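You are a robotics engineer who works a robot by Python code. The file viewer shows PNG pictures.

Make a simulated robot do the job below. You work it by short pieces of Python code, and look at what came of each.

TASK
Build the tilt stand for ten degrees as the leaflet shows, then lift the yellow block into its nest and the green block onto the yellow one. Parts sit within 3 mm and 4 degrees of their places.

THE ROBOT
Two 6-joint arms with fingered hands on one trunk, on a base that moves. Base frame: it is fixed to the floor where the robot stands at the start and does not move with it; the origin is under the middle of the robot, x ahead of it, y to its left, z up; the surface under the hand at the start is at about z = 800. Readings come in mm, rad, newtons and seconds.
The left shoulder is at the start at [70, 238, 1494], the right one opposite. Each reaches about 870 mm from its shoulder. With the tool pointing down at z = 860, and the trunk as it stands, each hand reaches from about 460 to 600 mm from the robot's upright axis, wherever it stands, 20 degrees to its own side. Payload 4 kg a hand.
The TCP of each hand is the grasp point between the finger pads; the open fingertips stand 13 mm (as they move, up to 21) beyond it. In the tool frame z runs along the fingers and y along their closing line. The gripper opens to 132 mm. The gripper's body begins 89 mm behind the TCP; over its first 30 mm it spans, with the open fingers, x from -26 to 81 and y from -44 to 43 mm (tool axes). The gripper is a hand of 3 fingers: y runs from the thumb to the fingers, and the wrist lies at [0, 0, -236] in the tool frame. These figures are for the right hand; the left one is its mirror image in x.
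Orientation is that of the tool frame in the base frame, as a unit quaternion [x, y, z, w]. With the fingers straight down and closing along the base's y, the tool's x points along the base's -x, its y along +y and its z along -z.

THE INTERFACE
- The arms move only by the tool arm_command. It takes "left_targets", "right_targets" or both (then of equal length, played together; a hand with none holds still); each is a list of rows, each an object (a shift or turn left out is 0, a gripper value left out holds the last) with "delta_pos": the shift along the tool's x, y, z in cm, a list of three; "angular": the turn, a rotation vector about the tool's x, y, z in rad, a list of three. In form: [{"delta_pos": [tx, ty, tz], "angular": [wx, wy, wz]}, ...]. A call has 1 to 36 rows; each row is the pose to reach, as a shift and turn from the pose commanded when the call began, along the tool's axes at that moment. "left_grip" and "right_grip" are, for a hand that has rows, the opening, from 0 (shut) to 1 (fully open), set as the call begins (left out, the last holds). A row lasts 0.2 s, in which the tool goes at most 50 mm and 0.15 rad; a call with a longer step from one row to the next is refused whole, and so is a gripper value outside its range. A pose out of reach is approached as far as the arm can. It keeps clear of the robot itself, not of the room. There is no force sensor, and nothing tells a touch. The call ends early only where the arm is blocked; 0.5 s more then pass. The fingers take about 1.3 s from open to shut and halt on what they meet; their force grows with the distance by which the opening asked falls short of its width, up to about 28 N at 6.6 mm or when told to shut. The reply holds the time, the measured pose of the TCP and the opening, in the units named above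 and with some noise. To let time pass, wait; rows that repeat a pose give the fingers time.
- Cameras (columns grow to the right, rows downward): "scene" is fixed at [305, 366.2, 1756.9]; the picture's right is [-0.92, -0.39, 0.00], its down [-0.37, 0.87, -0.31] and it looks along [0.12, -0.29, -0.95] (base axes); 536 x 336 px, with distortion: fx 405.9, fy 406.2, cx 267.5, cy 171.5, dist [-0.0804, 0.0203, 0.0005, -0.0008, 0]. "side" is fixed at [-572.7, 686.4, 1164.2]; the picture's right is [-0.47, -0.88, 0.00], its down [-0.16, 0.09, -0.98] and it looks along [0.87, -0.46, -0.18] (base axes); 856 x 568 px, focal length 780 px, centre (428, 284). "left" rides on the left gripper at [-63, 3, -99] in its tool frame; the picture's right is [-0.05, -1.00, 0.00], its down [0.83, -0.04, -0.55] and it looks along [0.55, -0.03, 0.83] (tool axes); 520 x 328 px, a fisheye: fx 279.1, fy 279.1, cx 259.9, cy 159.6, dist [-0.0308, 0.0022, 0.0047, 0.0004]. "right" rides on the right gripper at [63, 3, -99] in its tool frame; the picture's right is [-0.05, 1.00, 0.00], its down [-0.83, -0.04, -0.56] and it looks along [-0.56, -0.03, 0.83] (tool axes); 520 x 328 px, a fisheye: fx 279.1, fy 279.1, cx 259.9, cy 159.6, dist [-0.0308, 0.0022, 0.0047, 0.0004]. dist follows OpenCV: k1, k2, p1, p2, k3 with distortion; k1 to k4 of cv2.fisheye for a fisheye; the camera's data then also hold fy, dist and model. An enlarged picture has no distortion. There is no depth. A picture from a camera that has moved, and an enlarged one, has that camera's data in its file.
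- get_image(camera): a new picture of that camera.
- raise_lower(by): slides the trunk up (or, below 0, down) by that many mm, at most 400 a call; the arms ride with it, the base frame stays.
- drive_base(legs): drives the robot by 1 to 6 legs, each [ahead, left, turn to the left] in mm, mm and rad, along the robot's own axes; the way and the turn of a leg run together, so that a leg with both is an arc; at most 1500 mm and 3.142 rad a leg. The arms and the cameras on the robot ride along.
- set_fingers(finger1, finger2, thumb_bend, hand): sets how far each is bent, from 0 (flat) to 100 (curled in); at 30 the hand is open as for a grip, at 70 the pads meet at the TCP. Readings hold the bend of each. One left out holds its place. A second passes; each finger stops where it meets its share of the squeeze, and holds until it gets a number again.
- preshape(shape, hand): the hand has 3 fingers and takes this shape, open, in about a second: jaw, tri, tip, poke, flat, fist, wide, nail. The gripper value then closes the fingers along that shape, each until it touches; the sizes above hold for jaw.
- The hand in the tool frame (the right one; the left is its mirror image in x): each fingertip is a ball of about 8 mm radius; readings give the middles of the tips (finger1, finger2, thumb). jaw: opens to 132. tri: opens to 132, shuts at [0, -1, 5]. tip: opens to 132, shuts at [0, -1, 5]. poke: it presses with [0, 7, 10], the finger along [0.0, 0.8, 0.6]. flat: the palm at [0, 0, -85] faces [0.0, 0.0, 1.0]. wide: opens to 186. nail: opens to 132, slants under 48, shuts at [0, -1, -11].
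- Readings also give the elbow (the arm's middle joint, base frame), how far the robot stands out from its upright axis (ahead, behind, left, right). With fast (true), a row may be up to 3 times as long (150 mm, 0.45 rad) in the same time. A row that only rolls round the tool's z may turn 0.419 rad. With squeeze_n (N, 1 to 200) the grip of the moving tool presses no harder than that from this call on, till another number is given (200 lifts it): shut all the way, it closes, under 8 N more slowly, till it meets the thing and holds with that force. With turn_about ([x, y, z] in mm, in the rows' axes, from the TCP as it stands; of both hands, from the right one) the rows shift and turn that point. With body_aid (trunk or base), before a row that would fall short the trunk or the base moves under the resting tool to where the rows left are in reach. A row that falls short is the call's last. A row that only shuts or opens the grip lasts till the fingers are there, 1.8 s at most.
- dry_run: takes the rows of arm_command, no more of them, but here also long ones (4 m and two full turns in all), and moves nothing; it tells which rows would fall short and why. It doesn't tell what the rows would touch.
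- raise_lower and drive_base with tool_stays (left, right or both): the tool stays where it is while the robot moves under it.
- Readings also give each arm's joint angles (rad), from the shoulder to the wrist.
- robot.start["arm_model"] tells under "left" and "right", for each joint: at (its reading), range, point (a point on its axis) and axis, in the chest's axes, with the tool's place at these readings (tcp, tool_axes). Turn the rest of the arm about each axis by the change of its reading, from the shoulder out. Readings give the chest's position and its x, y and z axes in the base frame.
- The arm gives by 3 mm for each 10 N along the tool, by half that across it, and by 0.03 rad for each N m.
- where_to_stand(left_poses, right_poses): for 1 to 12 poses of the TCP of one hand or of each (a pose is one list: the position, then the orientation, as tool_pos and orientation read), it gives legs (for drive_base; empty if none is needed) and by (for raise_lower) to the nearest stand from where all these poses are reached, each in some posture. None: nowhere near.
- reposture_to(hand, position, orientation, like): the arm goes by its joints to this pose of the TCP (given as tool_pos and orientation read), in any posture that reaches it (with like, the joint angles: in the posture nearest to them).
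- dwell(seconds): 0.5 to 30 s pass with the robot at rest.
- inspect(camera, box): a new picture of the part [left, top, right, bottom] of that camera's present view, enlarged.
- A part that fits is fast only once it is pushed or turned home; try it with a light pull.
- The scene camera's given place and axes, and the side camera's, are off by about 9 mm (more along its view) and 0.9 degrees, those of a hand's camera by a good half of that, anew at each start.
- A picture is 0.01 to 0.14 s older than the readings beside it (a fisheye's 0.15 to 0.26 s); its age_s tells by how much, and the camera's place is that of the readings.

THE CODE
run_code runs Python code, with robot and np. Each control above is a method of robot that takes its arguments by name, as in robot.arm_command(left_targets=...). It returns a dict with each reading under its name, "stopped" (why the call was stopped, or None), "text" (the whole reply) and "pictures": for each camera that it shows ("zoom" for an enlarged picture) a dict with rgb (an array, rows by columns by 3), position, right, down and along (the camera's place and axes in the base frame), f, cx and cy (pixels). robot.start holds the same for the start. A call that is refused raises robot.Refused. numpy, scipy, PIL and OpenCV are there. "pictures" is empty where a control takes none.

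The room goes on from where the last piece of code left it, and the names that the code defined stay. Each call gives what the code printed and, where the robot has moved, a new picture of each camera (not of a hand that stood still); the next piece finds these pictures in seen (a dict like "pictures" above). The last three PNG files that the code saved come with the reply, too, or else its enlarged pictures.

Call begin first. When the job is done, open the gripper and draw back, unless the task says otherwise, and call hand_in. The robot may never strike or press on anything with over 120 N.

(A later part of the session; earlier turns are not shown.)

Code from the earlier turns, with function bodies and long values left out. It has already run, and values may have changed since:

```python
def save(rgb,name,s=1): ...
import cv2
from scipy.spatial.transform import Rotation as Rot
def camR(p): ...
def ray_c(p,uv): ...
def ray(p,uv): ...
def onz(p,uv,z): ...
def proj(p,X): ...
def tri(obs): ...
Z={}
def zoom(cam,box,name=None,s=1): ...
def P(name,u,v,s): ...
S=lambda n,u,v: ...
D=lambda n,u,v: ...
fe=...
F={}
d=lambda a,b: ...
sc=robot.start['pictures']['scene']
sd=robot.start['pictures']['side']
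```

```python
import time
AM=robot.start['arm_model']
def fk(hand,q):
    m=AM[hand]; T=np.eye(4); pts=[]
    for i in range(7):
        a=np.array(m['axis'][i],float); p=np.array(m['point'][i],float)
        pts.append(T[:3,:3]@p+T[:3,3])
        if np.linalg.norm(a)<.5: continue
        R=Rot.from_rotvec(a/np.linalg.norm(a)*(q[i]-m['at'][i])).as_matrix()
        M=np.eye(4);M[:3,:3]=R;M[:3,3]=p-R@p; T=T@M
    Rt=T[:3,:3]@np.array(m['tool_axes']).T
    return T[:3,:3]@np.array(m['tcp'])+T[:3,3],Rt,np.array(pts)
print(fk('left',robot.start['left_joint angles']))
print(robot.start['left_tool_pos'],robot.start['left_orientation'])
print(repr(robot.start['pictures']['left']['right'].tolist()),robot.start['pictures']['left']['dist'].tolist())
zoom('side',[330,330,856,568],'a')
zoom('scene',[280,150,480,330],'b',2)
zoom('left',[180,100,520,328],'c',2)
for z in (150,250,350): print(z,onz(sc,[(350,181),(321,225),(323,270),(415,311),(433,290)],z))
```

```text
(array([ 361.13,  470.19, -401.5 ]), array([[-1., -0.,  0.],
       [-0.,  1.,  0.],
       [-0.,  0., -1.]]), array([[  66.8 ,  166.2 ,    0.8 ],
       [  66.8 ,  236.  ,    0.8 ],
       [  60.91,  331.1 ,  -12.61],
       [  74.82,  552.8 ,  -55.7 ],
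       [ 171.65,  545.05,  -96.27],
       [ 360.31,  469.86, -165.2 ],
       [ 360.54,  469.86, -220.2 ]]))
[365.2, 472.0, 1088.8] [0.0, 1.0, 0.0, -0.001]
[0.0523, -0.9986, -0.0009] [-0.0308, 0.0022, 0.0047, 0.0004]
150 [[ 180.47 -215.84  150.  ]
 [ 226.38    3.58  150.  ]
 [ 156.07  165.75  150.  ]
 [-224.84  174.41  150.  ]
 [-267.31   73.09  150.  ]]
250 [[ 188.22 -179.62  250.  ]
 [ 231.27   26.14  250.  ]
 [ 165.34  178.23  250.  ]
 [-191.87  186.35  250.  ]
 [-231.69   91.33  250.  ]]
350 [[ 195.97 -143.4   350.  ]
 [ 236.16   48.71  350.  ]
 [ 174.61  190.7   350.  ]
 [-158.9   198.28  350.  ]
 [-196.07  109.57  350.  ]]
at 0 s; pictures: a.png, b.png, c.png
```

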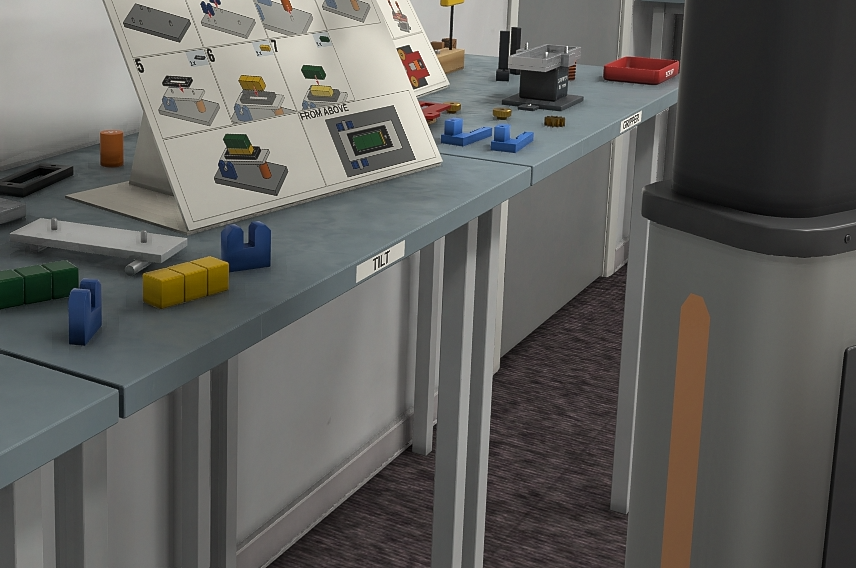

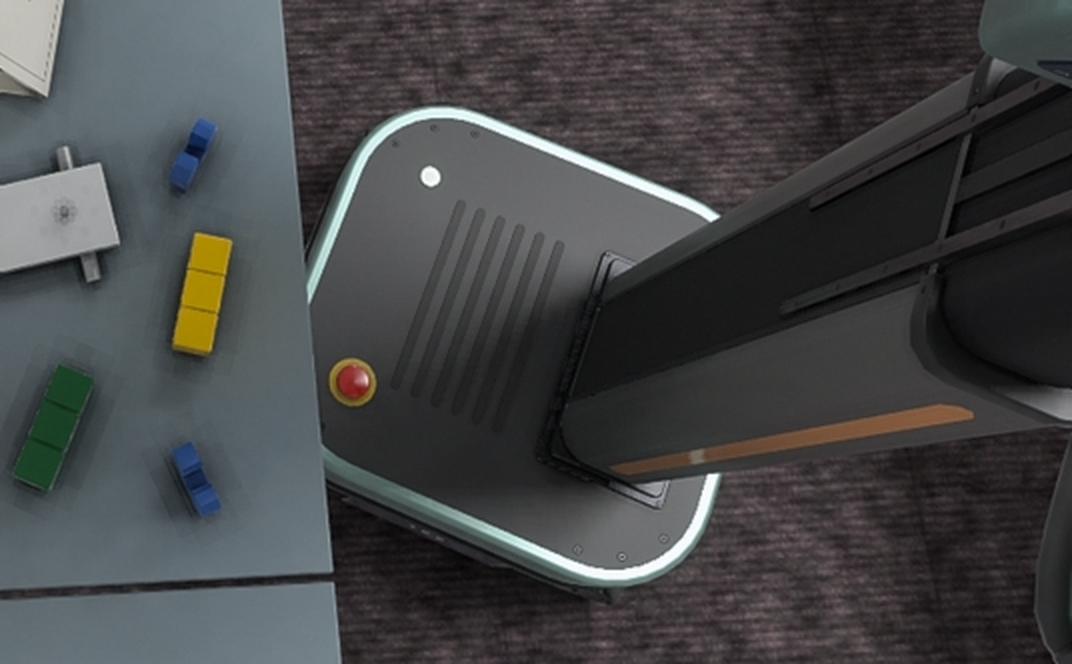

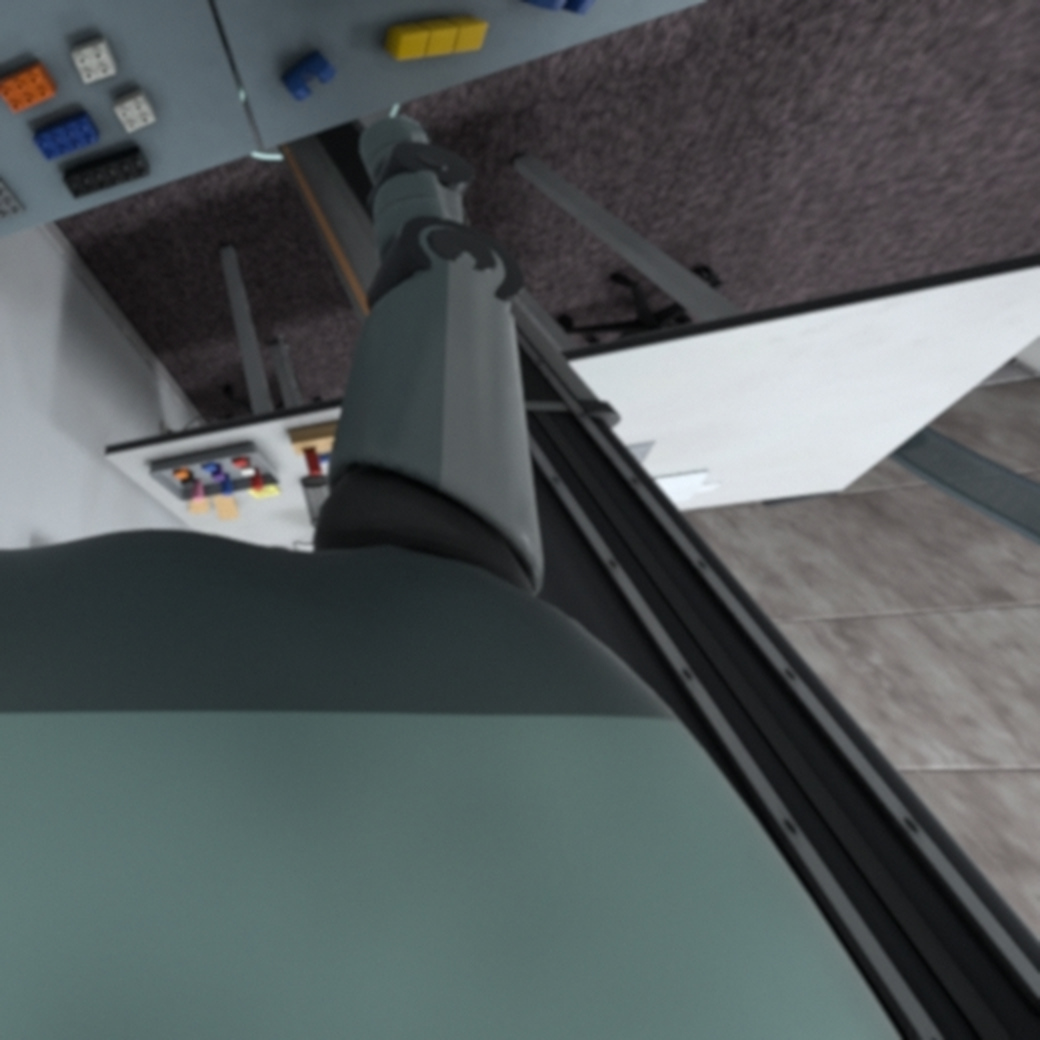

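```python
rs=[robot.dwell(seconds=0.5) for i in range(8)]
print(rs[0]['text'])
for k in ['left_tool_pos','left_orientation','left_joint angles','robot x, y, heading','chest position','left_opening']:
    a=np.array([r[k] for r in rs]); print(k,np.array2string(a.mean(0),precision=4),np.array2string(a.std(0),precision=4))
r=robot.get_image(camera='left'); print(r.keys()); print(r['text'])
p=r['pictures']['left']; print({k:(v.tolist() if hasattr(v,'tolist') else v) for k,v in p.items() if k!='rgb'})
r=robot.inspect(camera='left',box=[300,0,500,130]); print(r.keys()); print(r['text'])
p=r['pictures']['zoom']; print({k:(v.tolist() if hasattr(v,'tolist') else v) for k,v in p.items() if k!='rgb'})
```

```text
time: 0.5
left_tool_pos: [365.7, 472.0, 1089.1]
left_orientation: [0.0, 1.0, 0.0, -0.001]
left_opening: 132.0
left_shape: jaw
left_bend: [30.0, 30.0, 30.0]
left_fingertips: [[-11.7, 74.5, 5.3], [12.3, 74.4, 5.0], [-0.5, -74.9, 3.6]]
left_joint angles: [-0.403, 1.41, 0.0, 1.932, -1.866, 1.25, -1.194]
left_elbow: [79.4, 554.4, 1437.4]
right_tool_pos: [545.4, -236.8, 1031.5]
right_orientation: [0.0, 1.0, -0.001, -0.001]
right_opening: 131.7
right_shape: jaw
right_bend: [30.0, 30.0, 30.0]
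right_fingertips: [[12.0, 74.5, 4.1], [-12.3, 74.4, 4.9], [-0.2, -74.6, 4.4]]
right_joint angles: [0.428, 0.0, 0.0, 1.408, -0.002, -1.836, -1.571]
right_elbow: [230.5, -236.9, 1214.3]
trunk travel left (down, up): [-940.0, 0.0]
robot x, y, heading: [-1.9, -0.3, 0.002]
stands out: [582.0, 266.0, 624.0, 323.0]
chest position: [2.9, 1.3, 1494.8]
chest axes: [[1.0, 0.0, -0.0022], [0.0, 1.0, -0.0011], [0.0022, 0.0011, 1.0]]
left_tool_pos [ 365.5125  471.9875 1089.05  ] [0.0781 0.0331 0.05  ]
left_orientation [ 0.     1.     0.    -0.001] [0. 0. 0. 0.]
left_joint angles [-0.403   1.4092  0.      1.932  -1.866   1.2501 -1.194 ] [0.     0.001  0.     0.     0.     0.0003 0.    ]
robot x, y, heading [-1.9   -0.3    0.002] [0. 0. 0.]
chest position [   2.8125    1.2125 1494.8   ] [0.0331 0.0331 0.    ]
left_opening 132. 0.
dict_keys(['stopped', 'text', 'taken', 'pictures'])
taken
{'position': [428.9, 475.1, 1188.3], 'right': [0.0523, -0.9986, 0.0001], 'down': [-0.8288, -0.0434, 0.5579], 'along': [-0.5571, -0.0292, -0.8299], 'f': 279.1, 'cx': 259.9, 'cy': 159.6, 'fy': 279.1, 'dist': [-0.0308, 0.0022, 0.0047, 0.0004], 'model': 'fisheye', 'age_s': 0.168}
dict_keys(['stopped', 'text', '1.39 times; it has an f, cx and cy of its own', 'pictures'])
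1.39 times; it has an f, cx and cy of its own
{'position': [428.9, 475.1, 1188.3], 'right': [0.0523, -0.9986, 0.0001], 'down': [-0.8288, -0.0434, 0.5579], 'along': [-0.5571, -0.0292, -0.8299], 'f': 388.8, 'cx': -56.6, 'cy': 472.2, 'age_s': 0.168}
at 4 s; pictures: scene, side, 029_zoom.png
```

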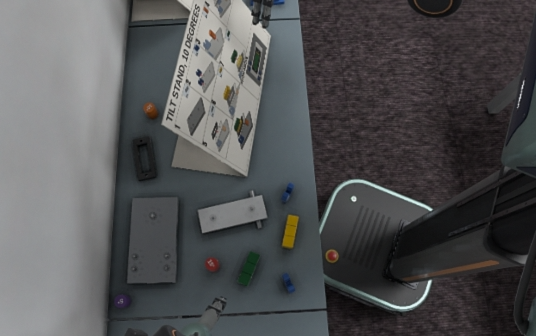

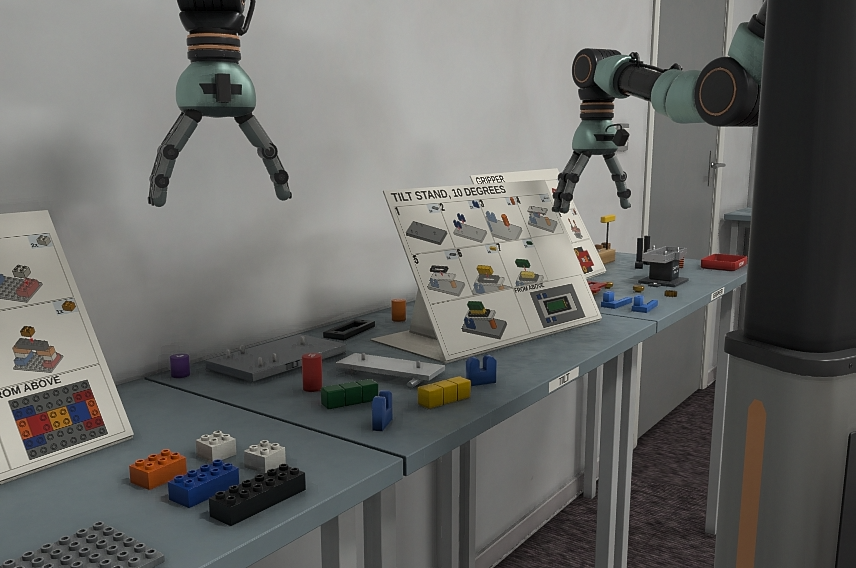

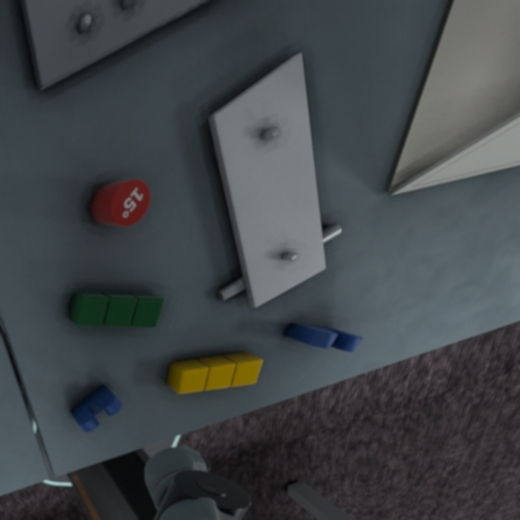

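```python
from scipy.optimize import least_squares
TH=np.radians(26.0); U=np.array([np.cos(TH),np.sin(TH),0]); V=np.array([-np.sin(TH),np.cos(TH),0]); EZ=np.array([0,0,1.])
def uv(X): X=np.array(X); return np.array([X@U,X@V,X[2]])
def xyz(u,v,z): return u*U+v*V+z*EZ
def Rz(a): return Rot.from_euler('z',a).as_matrix()
def Rdown(deg):
    "tool z down, tool x pointing at azimuth deg (base frame)"
    a=np.radians(deg); x=np.array([np.cos(a),np.sin(a),0]); z=-EZ
    return np.c_[x,np.cross(z,x),z]
IDX=[0,1,3,4,5,6]
def ik(hand,pos,R,stand,q0=None,cz=1494.8):
    Rb=Rz(stand[2]); pl=Rb.T@(np.array(pos)-np.array([stand[0],stand[1],cz]))-np.array([4.7,1.5,-4]); Rl=Rb.T@R
    rg=np.array(AM[hand]['range'])[IDX]
    def f(x):
        q=np.zeros(7);q[IDX]=x;p,Rt,_=fk(hand,q)
        return np.r_[p-pl,200*Rot.from_matrix(Rt@Rl.T).as_rotvec()]
    best=None
    seeds=[np.array(q0)[IDX]] if q0 is not None else [np.array([.4,0,1.2,0,-1.6,a]) for a in (-2,0,2)]
    for s in seeds:
        r=least_squares(f,np.clip(s,rg[:,0]+1e-3,rg[:,1]-1e-3),bounds=(rg[:,0],rg[:,1]))
        if best is None or r.cost<best.cost-1e-6: best=r
    q=np.zeros(7);q[IDX]=best.x;pts=fk(hand,q)[2]@Rb.T+np.array([stand[0],stand[1],cz])
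    return q,np.sqrt(2*best.cost),pts
for k,v in F.items(): print(k,uv(v).round(0),end='; ')
print()
for n,X in dict(lt=[602.76,151.64,1080.26],lbl=[463.4,109.58,820.55],lbr=[569.43,-287.74,822.7]).items(): print(n,uv(X))
print('fronts',uv(onz(sc,(300,20),813)),uv(onz(sc,(327,310),813)),uv(onz(sc,(130,25),813)),uv(onz(sc,(108,320),813)))
print(fk('left',[.4,0,0,1.2,0,-1.6,0])[:2])
tg={'b1':(279,305,830),'b2':(358,114,830),'pinFar':(613,403,845),'orange':(756,53,845),'nest':(717,170,825),'plat':(458,210,825),'post':(624,290,860),'yel':(318,195,830),'top':(602,338,990)}
for su,sv,h in [(200,-130,26),(230,-130,26),(230,-250,26),(200,-100,10),(230,-100,0)]:
    s=xyz(su,sv,0); st=(s[0],s[1],np.radians(h)); print('stand',su,sv,h)
    for k,X in tg.items():
        q,e,pts=ik('left',X,Rdown(26-90),st); print('  ',k,q,round(e,1),'elbow',uv(pts[3]).round(0))
```

```text
pinFar1 [728. 107. 844.]; pinFar2 [727.  80. 844.]; pinNear1 [655. 108. 844.]; pinNear2 [655.  80. 844.]; pinPost [688. -12. 846.]; bc1 [746. 137. 830.]; bc2 [638. 138. 829.]; bc3 [633. -57. 832.]; bc4 [740. -58. 833.]; red [551. 105. 863.]; orange [ 703. -283.  859.]; nh1 [ 711. -116.  829.]; nh2 [ 727. -207.  830.]; pc1 [585. -24. 832.]; pc2 [575.  30. 831.]; pc3 [423.   1. 830.]; pc4 [433. -53. 831.]; pp1 [549.  -2. 843.]; pp2 [458. -20. 842.]; y1 [393.  69. 837.]; y2 [369.  74. 837.]; y3 [351.   3. 838.]; g1 [496. 145. 837.]; g2 [476. 154. 837.]; g3 [444.  88. 838.]; b1a [380. 165. 853.]; b1b [389. 140. 852.]; b2a [379. -42. 855.]; b2b [365. -66. 855.]; leafcorner [ 651. -138.  821.]; 
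lt [ 608.23 -127.94 1080.26]
lbl [ 464.54 -104.65  820.55]
lbr [ 385.66 -508.24  822.7 ]
fronts [ 303.51 -560.02  813.  ] [303.19 215.69 813.  ] [ 785.67 -571.52  813.  ] [791.25 214.61 813.  ]
(array([ 536.55,  236.7 , -538.67]), array([[ 0.,  1.,  0.],
       [ 1., -0.,  0.],
       [ 0.,  0., -1.]]))
stand 200 -130 26
   b1 [-0.65  0.16  0.    1.81  0.11 -1.15 -3.  ] 19.1 elbow [  99.  156. 1225.]
   b2 [-0.65 -0.4   0.    1.7  -0.24 -1.06  3.  ] 29.0 elbow [ 112.  -19. 1242.]
   pinFar [ 0.49 -0.05  0.    0.7  -0.11 -1.2  -3.  ] 19.0 elbow [ 444.   89. 1227.]
   orange [ 0.72 -0.4   0.    0.11  0.03 -0.75 -2.91] 94.3 elbow [ 484.  -19. 1294.]
   nest [ 0.68 -0.4   0.    0.19 -0.37 -0.85 -2.66] 28.7 elbow [ 476.  -19. 1286.]
   plat [-0.26 -0.35  0.    1.46 -0.42 -1.22 -3.  ] 20.0 elbow [ 220.   -5. 1197.]
   post [ 0.3  -0.24  0.    0.99 -0.24 -1.32 -3.  ] 1.4 elbow [ 389.   31. 1208.]
   yel [-0.69 -0.26  0.    1.82 -0.2  -1.11  3.  ] 13.5 elbow [  93.   24. 1237.]
   top [ 0.26 -0.18  0.    1.49 -0.16 -1.78 -3.  ] 25.4 elbow [ 378.   50. 1199.]
stand 230 -130 26
   b1 [-0.73  0.16  0.    1.84  0.11 -1.1  -3.  ] 17.5 elbow [ 108.  158. 1240.]
   b2 [-0.73 -0.4   0.    1.72 -0.23 -1.01  3.  ] 30.9 elbow [ 124.  -19. 1255.]
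   pinFar [ 0.34 -0.06  0.    0.93 -0.11 -1.28 -3.  ] 20.9 elbow [ 432.   88. 1204.]
   orange [ 0.71 -0.4   0.    0.09  0.06 -0.76 -2.92] 93.4 elbow [ 512.  -19. 1292.]
   nest [ 0.68 -0.4   0.    0.15 -0.35 -0.86 -2.66] 16.1 elbow [ 506.  -19. 1285.]
   plat [-0.41 -0.34  0.    1.63 -0.28 -1.2   3.  ] 23.5 elbow [ 204.    0. 1206.]
   post [ 0.2  -0.26  0.    1.13 -0.27 -1.35 -3.  ] 5.7 elbow [ 387.   23. 1198.]
   yel [-0.77 -0.27  0.    1.84 -0.2  -1.06  3.  ] 11.2 elbow [ 103.   22. 1252.]
   top [ 0.11 -0.24  0.    1.69 -0.27 -1.78  3.  ] 22.7 elbow [ 361.   29. 1190.]
stand 230 -250 26
   b1 [-0.75  0.56  0.    1.73  0.47 -0.96 -3.  ] 7.2 elbow [ 134.  156. 1276.]
   b2 [-0.77 -0.16  0.    1.85 -0.1  -1.08  3.  ] 17.0 elbow [  99.  -64. 1246.]
   pinFar [ 0.36  0.2   0.    0.87  0.2  -1.25  3.  ] 1.4 elbow [ 437.   49. 1213.]
   orange [ 0.76 -0.4   0.    0.03 -0.29 -0.87 -2.66] 17.5 elbow [ 523. -139. 1303.]
   nest [ 0.41 -0.26  0.    0.7  -0.26 -1.14 -2.92] 0.0 elbow [ 448.  -96. 1224.]
   plat [-0.38  0.02  0.    1.64  0.06 -1.27  3.  ] 27.0 elbow [ 207.   -7. 1187.]
   post [ 0.16 -0.03  0.    1.22 -0.08 -1.39 -3.  ] 25.9 elbow [ 380.  -24. 1185.]
   yel [-0.77  0.18  0.    1.85  0.12 -1.07 -3.  ] 16.0 elbow [ 100.   43. 1248.]
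   top [ 0.11  0.2   0.    1.7   0.23 -1.79 -3.  ] 23.1 elbow [ 363.   49. 1187.]
stand 200 -100 10
   b1 [-0.84  0.21  0.    1.85  0.17 -1.   -2.79] 0.0 elbow [ 143.  232. 1264.]
   b2 [-0.71 -0.4   0.    1.74 -0.27 -1.03 -2.98] 21.1 elbow [ 133.   35. 1252.]
   pinFar [ 0.18  0.2   0.    1.13  0.2  -1.32 -2.95] 0.0 elbow [ 429.  145. 1192.]
   orange [ 0.73 -0.4   0.    0.17 -0.33 -0.88 -2.4 ] 29.0 elbow [ 506.  -72. 1296.]
   nest [ 0.64 -0.25  0.    0.32 -0.24 -0.98 -2.58] 0.0 elbow [ 509.  -24. 1264.]
   plat [-0.4  -0.21  0.    1.64 -0.21 -1.24 -2.88] 0.0 elbow [ 221.   69. 1195.]
   post [ 0.12 -0.05  0.    1.29 -0.04 -1.41 -2.85] 0.0 elbow [ 390.   76. 1181.]
   yel [-0.79 -0.23  0.    1.84 -0.18 -1.04 -2.93] 0.0 elbow [ 116.   95. 1255.]
   top [ 0.05  0.11  0.    1.77  0.11 -1.83 -2.84] 0.0 elbow [ 385.  130. 1179.]
stand 230 -100 0
   b1 [-1.03  0.21  0.    1.85  0.15 -0.82 -2.61] 0.0 elbow [ 197.  255. 1308.]
   b2 [-0.84 -0.4   0.    1.78 -0.26 -0.94 -2.83] 16.3 elbow [ 160.   58. 1275.]
   pinFar [-0.11  0.39  0.    1.39  0.4  -1.29 -2.76] 0.0 elbow [ 444.  194. 1198.]
   orange [ 0.53 -0.33  0.    0.55 -0.31 -1.12 -2.38] 0.0 elbow [ 509.  -88. 1249.]
   nest [ 0.25 -0.15  0.    0.98 -0.15 -1.24 -2.6 ] 0.0 elbow [ 470.   -8. 1196.]
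   plat [-0.57 -0.13  0.    1.75 -0.12 -1.19 -2.71] 0.0 elbow [ 245.  109. 1211.]
   post [-0.11  0.11  0.    1.53  0.12 -1.42 -2.69] 0.0 elbow [ 405.  118. 1176.]
   yel [-0.94 -0.21  0.    1.86 -0.15 -0.91 -2.76] 0.0 elbow [ 153.  127. 1286.]
   top [-0.22  0.42  0.    1.99  0.42 -1.74 -2.52] 0.0 elbow [ 421.  215. 1203.]
at 4 s; pictures: none, as the robot has not moved
```

```python
ST=robot.dwell(seconds=0.5)
def q2R(q): return Rot.from_quat(q).as_matrix()
def pose(hand='left',r=None):
    r=r or ST; return np.array(r[hand+'_tool_pos'],float),q2R(r[hand+'_orientation'])
def upd(r):
    global ST
    if 'left_tool_pos' in r: ST=r
    if r.get('stopped'): print('STOPPED:',r['stopped'])
    return r
def interp(p0,R0,p1,R1,step=25,astep=0.09,ease=True):
    rv=Rot.from_matrix(R0.T@R1).as_rotvec()
    n=max(1,int(np.ceil(max(np.linalg.norm(p1-p0)/step,np.linalg.norm(rv)/astep))))
    ts=np.arange(1,n+1)/n
    if ease and n>=3:
        w=np.r_[.35,.7,np.ones(n-1),.7,.35]; ts=np.cumsum(w)/w.sum()
    return [(p0+(p1-p0)*t,R0@Rot.from_rotvec(rv*t).as_matrix()) for t in ts]
def rows(p0,R0,ps): return [{'delta_pos':(R0.T@(p-p0)/10).tolist(),'angular':Rot.from_matrix(R0.T@R).as_rotvec().tolist()} for p,R in ps]
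def follow(hand,ps,start=None,**kw):
    p0,R0=start or pose(hand)
    for i in range(0,len(ps),36):
        ch=ps[i:i+36]
        r=upd(robot.arm_command(**{hand+'_targets':rows(p0,R0,ch)},**kw))
        if r.get('stopped'): print(r['text']); raise RuntimeError('stopped')
        p0,R0=ch[-1]
    return r
def path(wps,hand='left',step=25,astep=0.09):
    p,R=pose(hand); ps=[]
    for w in wps:
        p1=np.array(w[0],float); R1=R if w[1] is None else w[1]
        ps+=interp(p,R,p1,R1,step,astep); p,R=p1,R1
    return ps
def err(p,R,hand='left'):
    pm,Rm=pose(hand); return np.array(p)-pm,np.degrees(Rot.from_matrix(R@Rm.T).as_rotvec())
def go(p,R=None,hand='left',step=25,astep=0.09,fix=0,**kw):
    if R is None: R=pose(hand)[1]
    r=follow(hand,path([(p,R)],hand,step,astep),**kw)
    for i in range(fix):
        e,a=err(p,R,hand)
        if np.abs(e).max()<.2 and np.abs(a).max()<.15: break
        if np.linalg.norm(e)>8: print('big error',e); break
        r=follow(hand,[(np.array(p,float),R)]*2)
    return r
def dry(wps,hand='left'):
    p,R=pose(hand); ps=[]
    for w in wps: R=R if w[1] is None else w[1]; ps.append((np.array(w[0],float),R))
    return robot.dry_run(**{hand+'_targets':rows(*pose(hand),ps)})['text']
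def show(hand='left'):
    p,R=pose(hand); print('t',ST['time'],'uvz',uv(p),'xaz(rel table)',round((np.degrees(np.arctan2(R[1,0],R[0,0])-TH)+180)%360-180,2),'z',np.array2string(uv(R[:,2]),precision=3),'open',ST[hand+'_opening'],'q',ST[hand+'_joint angles'],'elbow',uv(ST[hand+'_elbow']).round(0))
def fkw(hand,q):
    p,R,pts=fk(hand,q); C=np.array(ST['chest axes']).T; c=np.array(ST['chest position'])
    return C@p+c,C@R,pts@C.T+c
q0=np.array(ST['right_joint angles']); q1=np.array([-0.35,0.15,0,2.1,0,-1.5,-1.571]); q2=np.array([-0.35,0.15,0,2.25,0,0.6,-1.571])
qs=[q0+(q1-q0)*t for t in np.linspace(0,1,12)[1:]]+[q1+(q2-q1)*t for t in np.linspace(0,1,22)[1:]]
ps=[fkw('right',q)[:2] for q in qs]
for p,R in ps[::3]: print(p,R[:,2])
print(robot.dry_run(right_targets=rows(*fkw('right',q0)[:2],ps))['text'])
```

```text
[ 527.19 -246.8  1020.29] [ 0.02 -0.01 -1.  ]
[ 480.25 -268.85  991.8 ] [ 0.09 -0.06 -0.99]
[ 430.04 -285.28  978.98] [ 0.16 -0.09 -0.98]
[ 379.75 -294.17  981.59] [ 0.23 -0.12 -0.97]
[ 410.25 -289.71 1007.52] [ 0.45 -0.1  -0.89]
[ 470.58 -279.44 1057.79] [ 0.71 -0.06 -0.7 ]
[ 513.6  -267.65 1125.05] [ 0.89 -0.02 -0.45]
[ 534.82 -255.47 1203.08] [ 0.99  0.03 -0.14]
[ 531.96 -244.05 1284.58] [0.98 0.08 0.17]
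[ 505.18 -234.46 1361.86] [0.87 0.11 0.47]
[ 457.1  -227.61 1427.7 ] [0.68 0.14 0.72]
every row is in reach
right fingertips at the last pose, as now bent (base frame): [[448.0, -153.0, 1431.0], [428.0, -152.0, 1446.0], [445.0, -300.0, 1458.0]]
at 5 s; pictures: scene, side
```

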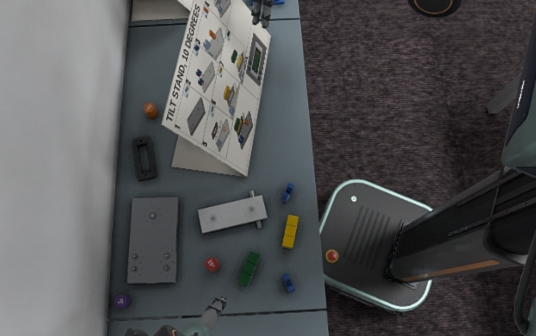

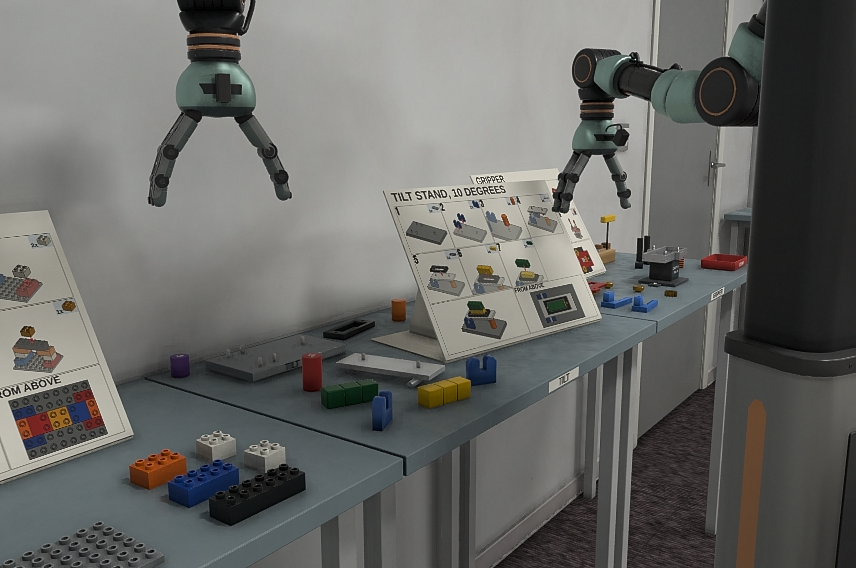

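```python
r=follow('right',ps,start=fkw('right',q0)[:2],right_grip=0.1)
show('right'); show('left'); print(ST['stands out'])
```

```text
t 12.1 uvz [ 297.69 -395.42 1444.7 ] xaz(rel table) -29.07 z [ 0.599 -0.135  0.789] open 12.7 q [-0.351, 0.148, 0.0, 2.251, 0.0, 0.595, -1.571] elbow [-135. -252. 1187.]
t 12.1 uvz [ 533.49  264.61 1091.  ] xaz(rel table) 154.0 z [-0.004  0.002 -1.   ] open 132.0 q [-0.401, 1.407, 0.0, 1.932, -1.868, 1.253, -1.196] elbow [ 314.  463. 1437.]
[464.0, 266.0, 623.0, 338.0]
at 12 s; pictures: scene, right, side
```

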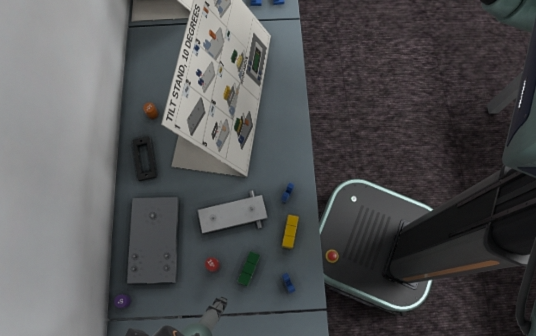

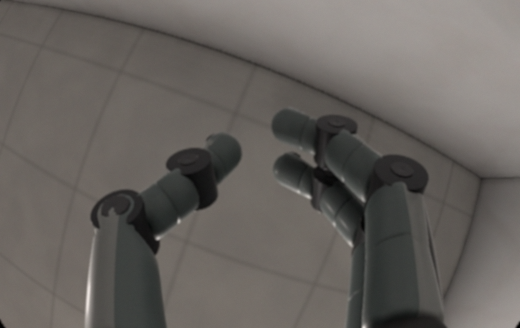

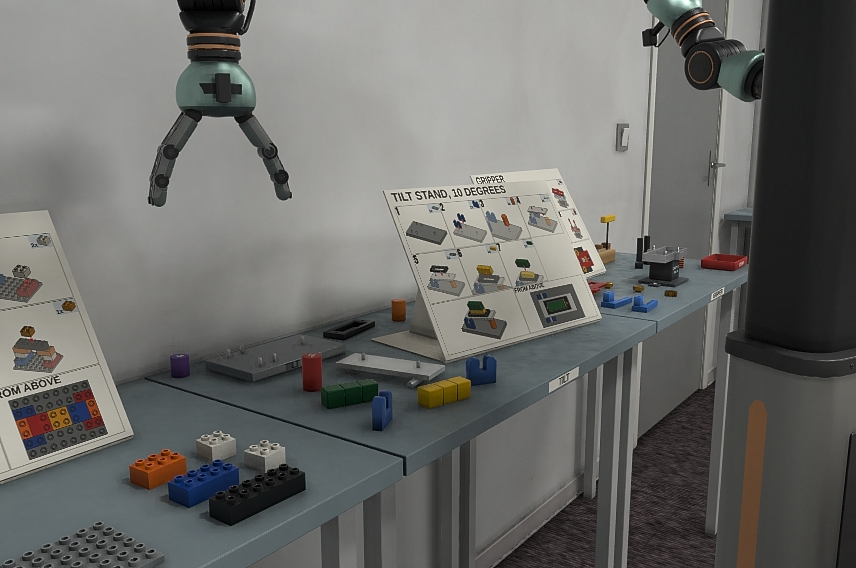

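```python
def Rt(deg): return Rdown(26+deg)   # tool x azimuth relative to the table's u
LT=xyz(608,-128,1080); LBL=xyz(464,-105,815); LBR=xyz(386,-508,815); LTR=LT+LBR-LBL
LP=np.array([LBL+(LT-LBL)*a+(LBR-LBL)*b for a in np.linspace(0,1,16) for b in np.linspace(0,1,30)])
def segd(a,b,Pn):
    t=np.clip((Pn-a)@(b-a)/((b-a)@(b-a)),0,1); return np.linalg.norm(a+t[:,None]*(b-a)-Pn,axis=1).min()
def ev(stand,X,R,q0=None):
    q,e,pts=ik('left',X,R,stand,q0=q0 if q0 is not None else [.2,.1,0,1.2,0,-1.4,0])
    rg=np.array(AM['left']['range'])[IDX]; m=np.minimum(q[IDX]-rg[:,0],rg[:,1]-q[IDX]).min()
    return q,e,m,min(segd(pts[3],pts[5],LP),segd(pts[1],pts[3],LP)),pts
def stand(su,sv,h): s=xyz(su,sv,0); return (s[0],s[1],np.radians(26+h))
def foot(st):
    c=np.array([[245,215,0],[245,-215,0],[-266,215,0],[-266,-215,0]])@Rz(st[2]).T+np.array([st[0],st[1],0]); return np.array([uv(x)[:2] for x in c])
res=[]
for su in (180,220,260):
  for sv in (-60,-120,-180,-240,-300):
    for h in (0,-15,-30,-45):
        st=stand(su,sv,h); o=[]
        for X,R in [(xyz(703,-283,845),Rt(90)),(xyz(719,-161,825),Rt(100)),(xyz(688,-12,860),Rt(90)),(xyz(690,50,950),Rt(90))]:
            q,e,m,c,_=ev(st,X,R); o.append((e,m,c))
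        o=np.array(o)
        if o[:,0].max()<1: res.append((o[:,2].min(),su,sv,h,o[:,1].round(2),o[:,2].round(0),foot(st)[:2].round(0).tolist()))
for x in sorted(res,key=lambda x:-x[0]): print(x)
```

```text
(np.float64(56.0028654321333), 260, -60, -45, array([0.24, 0.44, 0.7 , 0.42]), array([ 56.,  56., 142., 225.]), [[585.0, -81.0], [281.0, -385.0]])
(np.float64(53.97801356244237), 220, -60, -45, array([0.3 , 0.5 , 0.7 , 0.51]), array([ 59.,  54., 142., 225.]), [[545.0, -81.0], [241.0, -385.0]])
(np.float64(51.97018479315456), 180, -60, -45, array([0.36, 0.54, 0.7 , 0.61]), array([ 65.,  52., 142., 225.]), [[505.0, -81.0], [201.0, -385.0]])
(np.float64(49.45716457564386), 220, -120, -45, array([0.38, 0.6 , 0.66, 0.19]), array([ 49.,  52., 142., 225.]), [[545.0, -141.0], [241.0, -445.0]])
(np.float64(48.91995274957777), 180, -120, -45, array([0.43, 0.65, 0.76, 0.31]), array([ 53.,  49., 142., 225.]), [[505.0, -141.0], [201.0, -445.0]])
(np.float64(47.5048951194352), 260, -120, -45, array([0.31, 0.55, 0.58, 0.11]), array([ 48.,  54., 142., 225.]), [[585.0, -141.0], [281.0, -445.0]])
(np.float64(47.33549708113022), 260, -60, -30, array([0.04, 0.21, 0.45, 0.37]), array([ 75.,  47., 140., 224.]), [[580.0, 4.0], [365.0, -369.0]])
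(np.float64(41.83463207154412), 180, -120, -30, array([0.21, 0.39, 0.62, 0.49]), array([ 72.,  42., 140., 224.]), [[500.0, -56.0], [285.0, -429.0]])
(np.float64(40.675411343964164), 220, -300, 0, array([0.02, 0.23, 0.51, 0.37]), array([ 63.,  41., 118., 205.]), [[465.0, -85.0], [465.0, -515.0]])
(np.float64(39.46521467460815), 220, -120, -30, array([0.15, 0.35, 0.62, 0.51]), array([ 62.,  39., 140., 224.]), [[540.0, -56.0], [325.0, -429.0]])
(np.float64(38.85316355918533), 260, -120, -30, array([0.09, 0.3 , 0.62, 0.51]), array([ 57.,  39., 140., 224.]), [[580.0, -56.0], [365.0, -429.0]])
(np.float64(37.453546877657764), 180, -240, -15, array([0.15, 0.36, 0.63, 0.44]), array([ 63.,  37., 131., 221.]), [[472.0, -96.0], [361.0, -511.0]])
(np.float64(36.091356982432664), 220, -180, -15, array([0.04, 0.23, 0.52, 0.36]), array([ 68.,  36., 134., 222.]), [[512.0, -36.0], [401.0, -451.0]])
(np.float64(34.84732793522284), 180, -180, -30, array([0.28, 0.5 , 0.68, 0.67]), array([ 55.,  35., 140., 224.]), [[500.0, -116.0], [285.0, -489.0]])
(np.float64(34.08179741112664), 180, -300, -15, array([0.24, 0.47, 0.68, 0.53]), array([ 52.,  34., 129., 221.]), [[472.0, -156.0], [361.0, -571.0]])
(np.float64(33.95849845276924), 260, -180, -30, array([0.17, 0.42, 0.7 , 0.51]), array([ 47.,  34., 140., 224.]), [[580.0, -116.0], [365.0, -489.0]])
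(np.float64(33.68720286832015), 220, -180, -30, array([0.23, 0.46, 0.69, 0.64]), array([ 50.,  34., 140., 224.]), [[540.0, -116.0], [325.0, -489.0]])
(np.float64(32.57826415421008), 260, -240, -30, array([0.27, 0.55, 0.67, 0.25]), array([ 42.,  33., 140., 224.]), [[580.0, -176.0], [365.0, -549.0]])
(np.float64(32.565318705322895), 220, -300, -30, array([0.45, 0.72, 0.7 , 0.06]), array([ 40.,  33., 140., 223.]), [[540.0, -236.0], [325.0, -609.0]])
(np.float64(32.27788404482798), 180, -300, -30, array([0.48, 0.73, 0.84, 0.45]), array([ 43.,  32., 139., 224.]), [[500.0, -236.0], [285.0, -609.0]])
(np.float64(31.735927678768338), 180, -240, -30, array([0.37, 0.61, 0.77, 0.63]), array([ 47.,  32., 140., 224.]), [[500.0, -176.0], [285.0, -549.0]])
(np.float64(31.41895553077965), 220, -240, -30, array([0.33, 0.59, 0.79, 0.45]), array([ 43.,  31., 140., 224.]), [[540.0, -176.0], [325.0, -549.0]])
(np.float64(30.24031166455068), 220, -240, -15, array([0.11, 0.34, 0.62, 0.46]), array([ 54.,  30., 132., 222.]), [[512.0, -96.0], [401.0, -511.0]])
(np.float64(28.564043936629897), 220, -300, -15, array([0.2 , 0.45, 0.67, 0.58]), array([ 46.,  29., 131., 223.]), [[512.0, -156.0], [401.0, -571.0]])
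(np.float64(26.56758573102944), 260, -240, -15, array([0.06, 0.31, 0.62, 0.5 ]), array([ 50.,  27., 134., 223.]), [[552.0, -96.0], [441.0, -511.0]])
(np.float64(25.897789911594725), 260, -300, -15, array([0.16, 0.44, 0.69, 0.66]), array([ 44.,  26., 133., 223.]), [[552.0, -156.0], [441.0, -571.0]])
at 12 s; pictures: none, as the robot has not moved
```

```python
LEGS=np.array([xyz(u,v,0) for u in (335,375) for v in (150,280,-500,-620)])
def legclear(st):
    L=(LEGS-np.array([st[0],st[1],0]))@Rz(st[2]); dx=np.maximum(np.maximum(L[:,0]-245,-266-L[:,0]),0); dy=np.maximum(np.abs(L[:,1])-215,0)
    return np.hypot(dx,dy).min()
def colu(st):
    c=np.array([[-60,130,0],[-60,-130,0],[-266,130,0],[-266,-130,0]])@Rz(st[2]).T+np.array([st[0],st[1],0]); return (c@U).max()
res=[]
for su in (60,100,140,180,220):
  for sv in (60,0,-60,-120,-180):
    for h in (-30,-45,-60,-75,-90):
        st=stand(su,sv,h); o=[]
        if legclear(st)<15 or colu(st)>260: continue
        for X,R in [(xyz(703,-283,835),Rt(90)),(xyz(719,-161,815),Rt(100)),(xyz(688,-12,850),Rt(90)),(xyz(728,94,840),Rt(90))]:
            q,e,m,c,_=ev(st,X,R); o.append((e,m,c))
        o=np.array(o)
        if o[:2,0].min()<1: res.append((round(o[:2,2].min()),su,sv,h,o[:,0].round(0),o[:,1].round(2),o[:,2].round(0),round(legclear(st)),round(colu(st))))
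for x in sorted(res,key=lambda x:-x[0])[:40]: print(x)
```

```text
(86, 100, -180, -90, array([ 0.,  0.,  3., 21.]), array([0.39, 0.29, 0.  , 0.15]), array([104.,  86., 140., 168.]), 67, 230)
(85, 100, -120, -90, array([0., 0., 5., 0.]), array([0.57, 0.38, 0.  , 0.28]), array([ 99.,  85., 144., 198.]), 20, 230)
(84, 140, -180, -75, array([0., 0., 0., 0.]), array([0.73, 0.49, 0.01, 0.17]), array([ 87.,  84., 143., 234.]), 59, 250)
(83, 100, -60, -90, array([0., 0., 0., 0.]), array([0.78, 0.52, 0.  , 0.16]), array([ 91.,  83., 144., 237.]), 20, 230)
(81, 100, 0, -90, array([0., 0., 0., 0.]), array([0.89, 0.69, 0.08, 0.13]), array([ 82.,  81., 144., 250.]), 20, 230)
(76, 60, -180, -90, array([ 0.,  0.,  0., 39.]), array([0.49, 0.45, 0.11, 0.15]), array([ 96.,  76., 134., 163.]), 88, 190)
(76, 100, 60, -90, array([0., 0., 0., 0.]), array([0.64, 0.84, 0.2 , 0.16]), array([ 76.,  77., 144., 255.]), 20, 230)
(76, 140, -120, -75, array([0., 0., 0., 0.]), array([0.91, 0.64, 0.08, 0.13]), array([ 76.,  81., 143., 249.]), 43, 250)
(75, 100, -180, -75, array([0., 0., 0., 0.]), array([0.81, 0.59, 0.09, 0.38]), array([ 81.,  75., 143., 215.]), 97, 210)
(74, 60, -120, -90, array([ 0.,  0.,  0., 18.]), array([0.68, 0.53, 0.07, 0.15]), array([ 90.,  74., 141., 182.]), 60, 190)
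(72, 60, -60, -90, array([0., 0., 0., 0.]), array([0.82, 0.66, 0.09, 0.15]), array([ 83.,  72., 144., 200.]), 60, 190)
(72, 100, -120, -75, array([0., 0., 0., 0.]), array([0.93, 0.74, 0.16, 0.28]), array([ 73.,  72., 143., 241.]), 82, 210)
(68, 60, 0, -90, array([0., 0., 0., 0.]), array([0.62, 0.69, 0.16, 0.31]), array([ 76.,  68., 144., 240.]), 60, 190)
(68, 140, -60, -75, array([0., 0., 0., 0.]), array([0.84, 0.81, 0.21, 0.16]), array([ 68.,  78., 143., 254.]), 28, 250)
(67, 100, 0, -75, array([0., 0., 0., 0.]), array([0.7 , 0.89, 0.44, 0.35]), array([ 67.,  67., 143., 255.]), 51, 210)
(67, 100, -60, -75, array([0., 0., 0., 0.]), array([0.87, 0.91, 0.28, 0.28]), array([ 67.,  70., 143., 251.]), 66, 210)
(66, 60, -180, -75, array([ 0.,  0.,  0., 12.]), array([0.93, 0.74, 0.21, 0.15]), array([ 75.,  66., 141., 184.]), 135, 170)
(65, 100, 60, -75, array([4., 0., 0., 0.]), array([0.15, 0.71, 0.63, 0.47]), array([ 80.,  65., 143., 255.]), 35, 210)
(64, 60, 60, -90, array([4., 0., 0., 0.]), array([0.15, 0.53, 0.29, 0.31]), array([ 77.,  64., 144., 251.]), 60, 190)
(63, 60, -120, -75, array([0., 0., 0., 0.]), array([0.88, 0.82, 0.27, 0.47]), array([ 69.,  63., 143., 222.]), 121, 170)
(62, 60, 60, -75, array([21.,  0.,  0.,  0.]), array([0.15, 0.15, 0.73, 0.62]), array([ 69.,  62., 143., 255.]), 74, 170)
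(60, 60, -60, -75, array([0., 0., 0., 0.]), array([0.69, 0.76, 0.38, 0.46]), array([ 67.,  60., 143., 244.]), 105, 170)
(60, 140, 0, -60, array([0., 0., 0., 0.]), array([0.5 , 0.75, 0.8 , 0.64]), array([ 70.,  60., 142., 253.]), 29, 223)
(59, 140, 0, -45, array([27.,  0.,  0.,  0.]), array([0.15, 0.41, 0.68, 0.83]), array([ 70.,  59., 141., 252.]), 29, 189)
(58, 60, 0, -75, array([0., 0., 0., 0.]), array([0.15, 0.62, 0.54, 0.51]), array([ 79.,  58., 143., 252.]), 89, 170)
(58, 100, -180, -30, array([12.,  0.,  0.,  0.]), array([0.15, 0.15, 0.74, 0.65]), array([ 70.,  58., 135., 229.]), 119, 113)
(56, 140, -60, -60, array([0., 0., 0., 0.]), array([0.66, 0.84, 0.63, 0.51]), array([ 56.,  59., 142., 253.]), 59, 223)
(55, 100, 0, -60, array([9., 0., 0., 0.]), array([0.15, 0.64, 0.88, 0.77]), array([ 77.,  55., 142., 253.]), 64, 183)
(55, 100, -180, -60, array([0., 0., 0., 0.]), array([0.81, 0.99, 0.43, 0.55]), array([ 55.,  55., 142., 238.]), 150, 183)
(55, 140, -180, -60, array([0., 0., 0., 0.]), array([0.78, 0.87, 0.32, 0.36]), array([ 55.,  62., 142., 247.]), 119, 223)
(53, 100, -60, -45, array([19.,  0.,  0.,  0.]), array([0.15, 0.4 , 0.75, 0.91]), array([ 71.,  53., 141., 250.]), 100, 149)
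(53, 100, -60, -60, array([0., 0., 0., 0.]), array([0.62, 0.84, 0.73, 0.65]), array([ 63.,  53., 142., 253.]), 94, 183)
(53, 100, -120, -60, array([0., 0., 0., 0.]), array([0.79, 0.93, 0.57, 0.57]), array([ 55.,  53., 142., 249.]), 124, 183)
(53, 180, -60, -30, array([23.,  0.,  0.,  0.]), array([0.15, 0.31, 0.54, 0.73]), array([ 72.,  53., 139., 249.]), 44, 193)
(52, 140, -120, -60, array([0., 0., 0., 0.]), array([0.75, 0.9 , 0.46, 0.41]), array([ 52.,  60., 142., 253.]), 89, 223)
(50, 60, -60, -60, array([5., 0., 0., 0.]), array([0.15, 0.54, 0.85, 0.82]), array([ 76.,  50., 142., 249.]), 128, 143)
(49, 60, -180, -60, array([0., 0., 0., 0.]), array([0.83, 0.78, 0.58, 0.4 ]), array([ 57.,  49., 142., 216.]), 170, 143)
(49, 180, -60, -45, array([0., 0., 0., 0.]), array([0.36, 0.54, 0.73, 0.81]), array([ 63.,  49., 141., 252.]), 43, 229)
(48, 60, -120, -60, array([0., 0., 0., 0.]), array([0.62, 0.7 , 0.7 , 0.69]), array([ 61.,  48., 142., 240.]), 158, 143)
(48, 140, -60, -45, array([2., 0., 0., 0.]), array([0.15, 0.58, 0.73, 0.91]), array([ 81.,  48., 141., 252.]), 71, 189)
at 12 s; pictures: none, as the robot has not moved
```

```python
res=[]
T1=[(xyz(384,153,825),Rt(110)),(xyz(372,-54,825),Rt(60)),(xyz(728,94,840),Rt(90)),(xyz(655,94,840),Rt(90)),(xyz(504,-11,820),Rt(191)),(xyz(690,40,960),Rt(90))]
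for su in (100,140,180):
  for sv in (60,0,-60,-120):
    for h in (-15,-30,-45,-60,-75):
        st=stand(su,sv,h); o=[]
        if legclear(st)<25 or colu(st)>260: continue
        for X,R in T1:
            q,e,m,c,_=ev(st,X,R); o.append((e,m,c,q[3]))
        o=np.array(o)
        if o[:,0].max()<1: res.append((round(o[:,1].min(),2),su,sv,h,o[:,1].round(2),o[:,3].round(2),round(legclear(st)),round(colu(st))))
for x in sorted(res,key=lambda x:-x[0])[:15]: print(x)
print('floor things',[uv(onz(sc,p,0)).round(0) for p in [(490,110),(435,15),(535,335),(535,0)]])
l0=robot.start['pictures']['left']
print('desk edge',[uv(onz(l0,p,750)).round(0) for p in [(470,290),(519,245)]],'legs',[uv(onz(l0,p,0)).round(0) for p in [(315,228),(438,170)]])
zoom('scene',[380,0,536,150],'a',2)
```

```text
(np.float64(0.25), 100, -120, -30, array([0.31, 0.25, 0.73, 0.79, 0.57, 0.44]), array([1.75, 1.76, 0.77, 1.19, 1.57, 1.51]), 136, 113)
(np.float64(0.18), 100, 60, -60, array([0.21, 0.21, 0.92, 0.71, 0.18, 0.69]), array([1.84, 1.7 , 1.14, 1.42, 1.62, 1.71]), 34, 183)
(np.float64(0.17), 100, -60, -45, array([0.17, 0.26, 0.91, 0.84, 0.44, 0.67]), array([1.78, 1.78, 1.02, 1.34, 1.64, 1.65]), 100, 149)
(np.float64(0.17), 140, -120, -30, array([0.23, 0.17, 0.81, 0.79, 0.52, 0.44]), array([1.78, 1.78, 1.03, 1.34, 1.65, 1.66]), 115, 153)
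(np.float64(0.13), 100, 0, -45, array([0.28, 0.13, 0.84, 0.82, 0.45, 0.5 ]), array([1.82, 1.69, 1.02, 1.34, 1.58, 1.62]), 57, 149)
(np.float64(0.12), 140, -60, -45, array([0.12, 0.15, 0.91, 0.72, 0.43, 0.71]), array([1.8 , 1.79, 1.21, 1.47, 1.7 , 1.79]), 71, 189)
(np.float64(0.09), 100, 0, -60, array([0.09, 0.3 , 0.77, 0.55, 0.15, 0.31]), array([1.8 , 1.79, 1.13, 1.42, 1.68, 1.73]), 64, 183)
(np.float64(0.09), 100, -60, -30, array([0.4 , 0.09, 0.75, 0.74, 0.42, 0.37]), array([1.79, 1.68, 0.78, 1.2 , 1.51, 1.48]), 84, 113)
(np.float64(0.09), 180, -120, -30, array([0.15, 0.09, 0.79, 0.81, 0.46, 0.45]), array([1.8 , 1.8 , 1.22, 1.47, 1.71, 1.8 ]), 87, 193)
(np.float64(0.08), 100, -120, -45, array([0.08, 0.4 , 0.93, 0.73, 0.42, 0.64]), array([1.71, 1.82, 0.96, 1.3 , 1.66, 1.65]), 142, 149)
(np.float64(0.06), 140, 0, -60, array([0.06, 0.17, 0.64, 0.46, 0.15, 0.1 ]), array([1.81, 1.79, 1.3 , 1.54, 1.73, 1.86]), 29, 223)
(np.float64(0.05), 180, -60, -45, array([0.07, 0.05, 0.81, 0.61, 0.44, 0.6 ]), array([1.8 , 1.79, 1.36, 1.58, 1.75, 1.91]), 43, 229)
(np.float64(0.03), 140, 0, -45, array([0.22, 0.03, 0.83, 0.82, 0.44, 0.5 ]), array([1.84, 1.71, 1.21, 1.48, 1.64, 1.76]), 29, 189)
(np.float64(0.03), 140, -120, -45, array([0.03, 0.3 , 0.85, 0.6 , 0.4 , 0.47]), array([1.73, 1.84, 1.16, 1.43, 1.73, 1.78]), 114, 189)
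(np.float64(0.02), 140, -120, -15, array([0.46, 0.02, 0.61, 0.62, 0.3 , 0.32]), array([1.77, 1.7 , 0.7 , 1.15, 1.51, 1.45]), 96, 116)
floor things [array([-708., -644.,    0.]), array([ -541., -1219.,     0.]), array([-678.,  395.,   -0.]), array([-1143., -1313.,     0.])]
desk edge [array([-793., -297.,  750.]), array([-553., -534.,  750.])] legs [array([-763.,  432.,    0.]), array([-645., -441.,    0.])]
at 12 s; pictures: a.png
```

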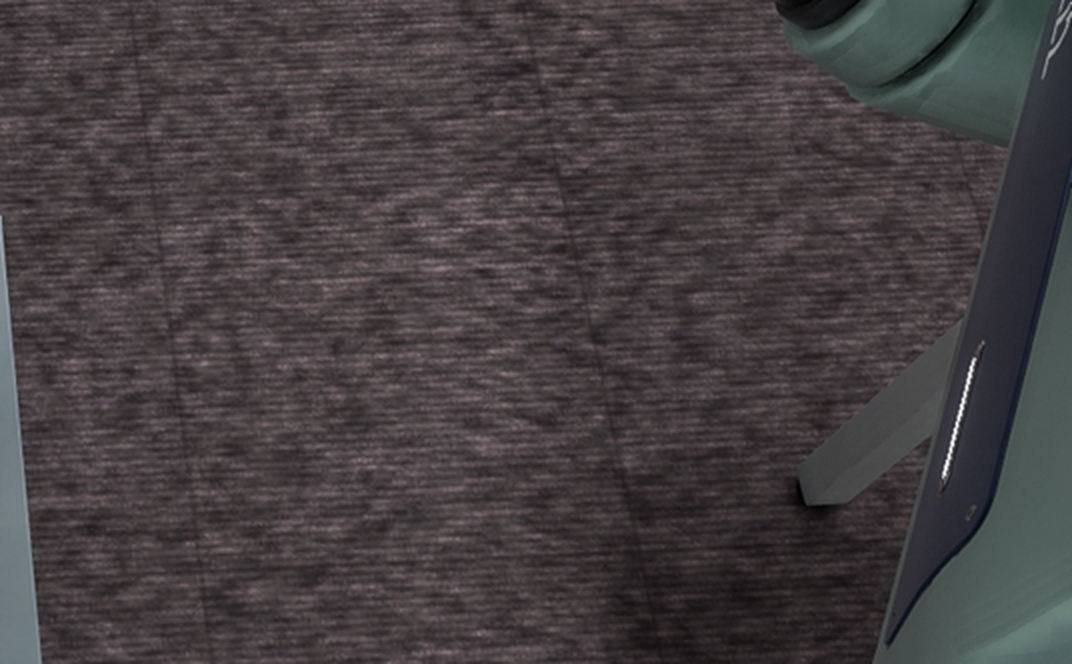

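```python
def curstand(): return tuple(ST['robot x, y, heading'])
print(dry([((300,420,1100),None)]))
go((300,420,1100),left_grip=0.4); show()
tp=np.array([310,380,1100.]); tR=Rt(90)
q,e,pts=ik('left',tp,tR,curstand(),q0=[-.4,1,0,1.9,1,-1.3,0.5]); print(q,e)
qa=np.array(ST['left_joint angles'])
for t in np.linspace(0,1,9): print(uv(fkw('left',qa+(q-qa)*t)[0]))
```

```text
left hand would fall short: row 1 (row 1: the arm can't take that pose from this posture; short by 73.0 mm and 0.0 rad; the last pose is in reach with the trunk moved by -400.0 mm; with body_aid the robot looks for a place from which the rows are in reach)
left fingertips at the last pose, as now bent (base frame): [[312.0, 494.0, 1095.0], [288.0, 494.0, 1095.0], [300.0, 345.0, 1096.0]]
t 13.0 uvz [ 528.14  263.22 1090.7 ] xaz(rel table) 154.0 z [-0.002  0.001 -1.   ] open 92.1 q [-0.497, 1.532, 0.0, 1.96, -1.806, 1.129, -1.14] elbow [ 324.  466. 1469.]
[-0.57  1.57  0.    2.27  1.18 -1.16  1.24] 2.6260951245371165
[ 524.21  262.16 1091.93]
[ 504.33  155.35 1114.12]
[ 513.3    76.94 1163.65]
[ 548.8    39.87 1211.07]
[ 593.17   43.84 1230.84]
[ 620.38   77.49 1212.98]
[ 607.42  124.25 1167.69]
[ 545.19  169.23 1120.73]
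[ 443.98  204.11 1101.71]
at 13 s; pictures: scene, left, side
```

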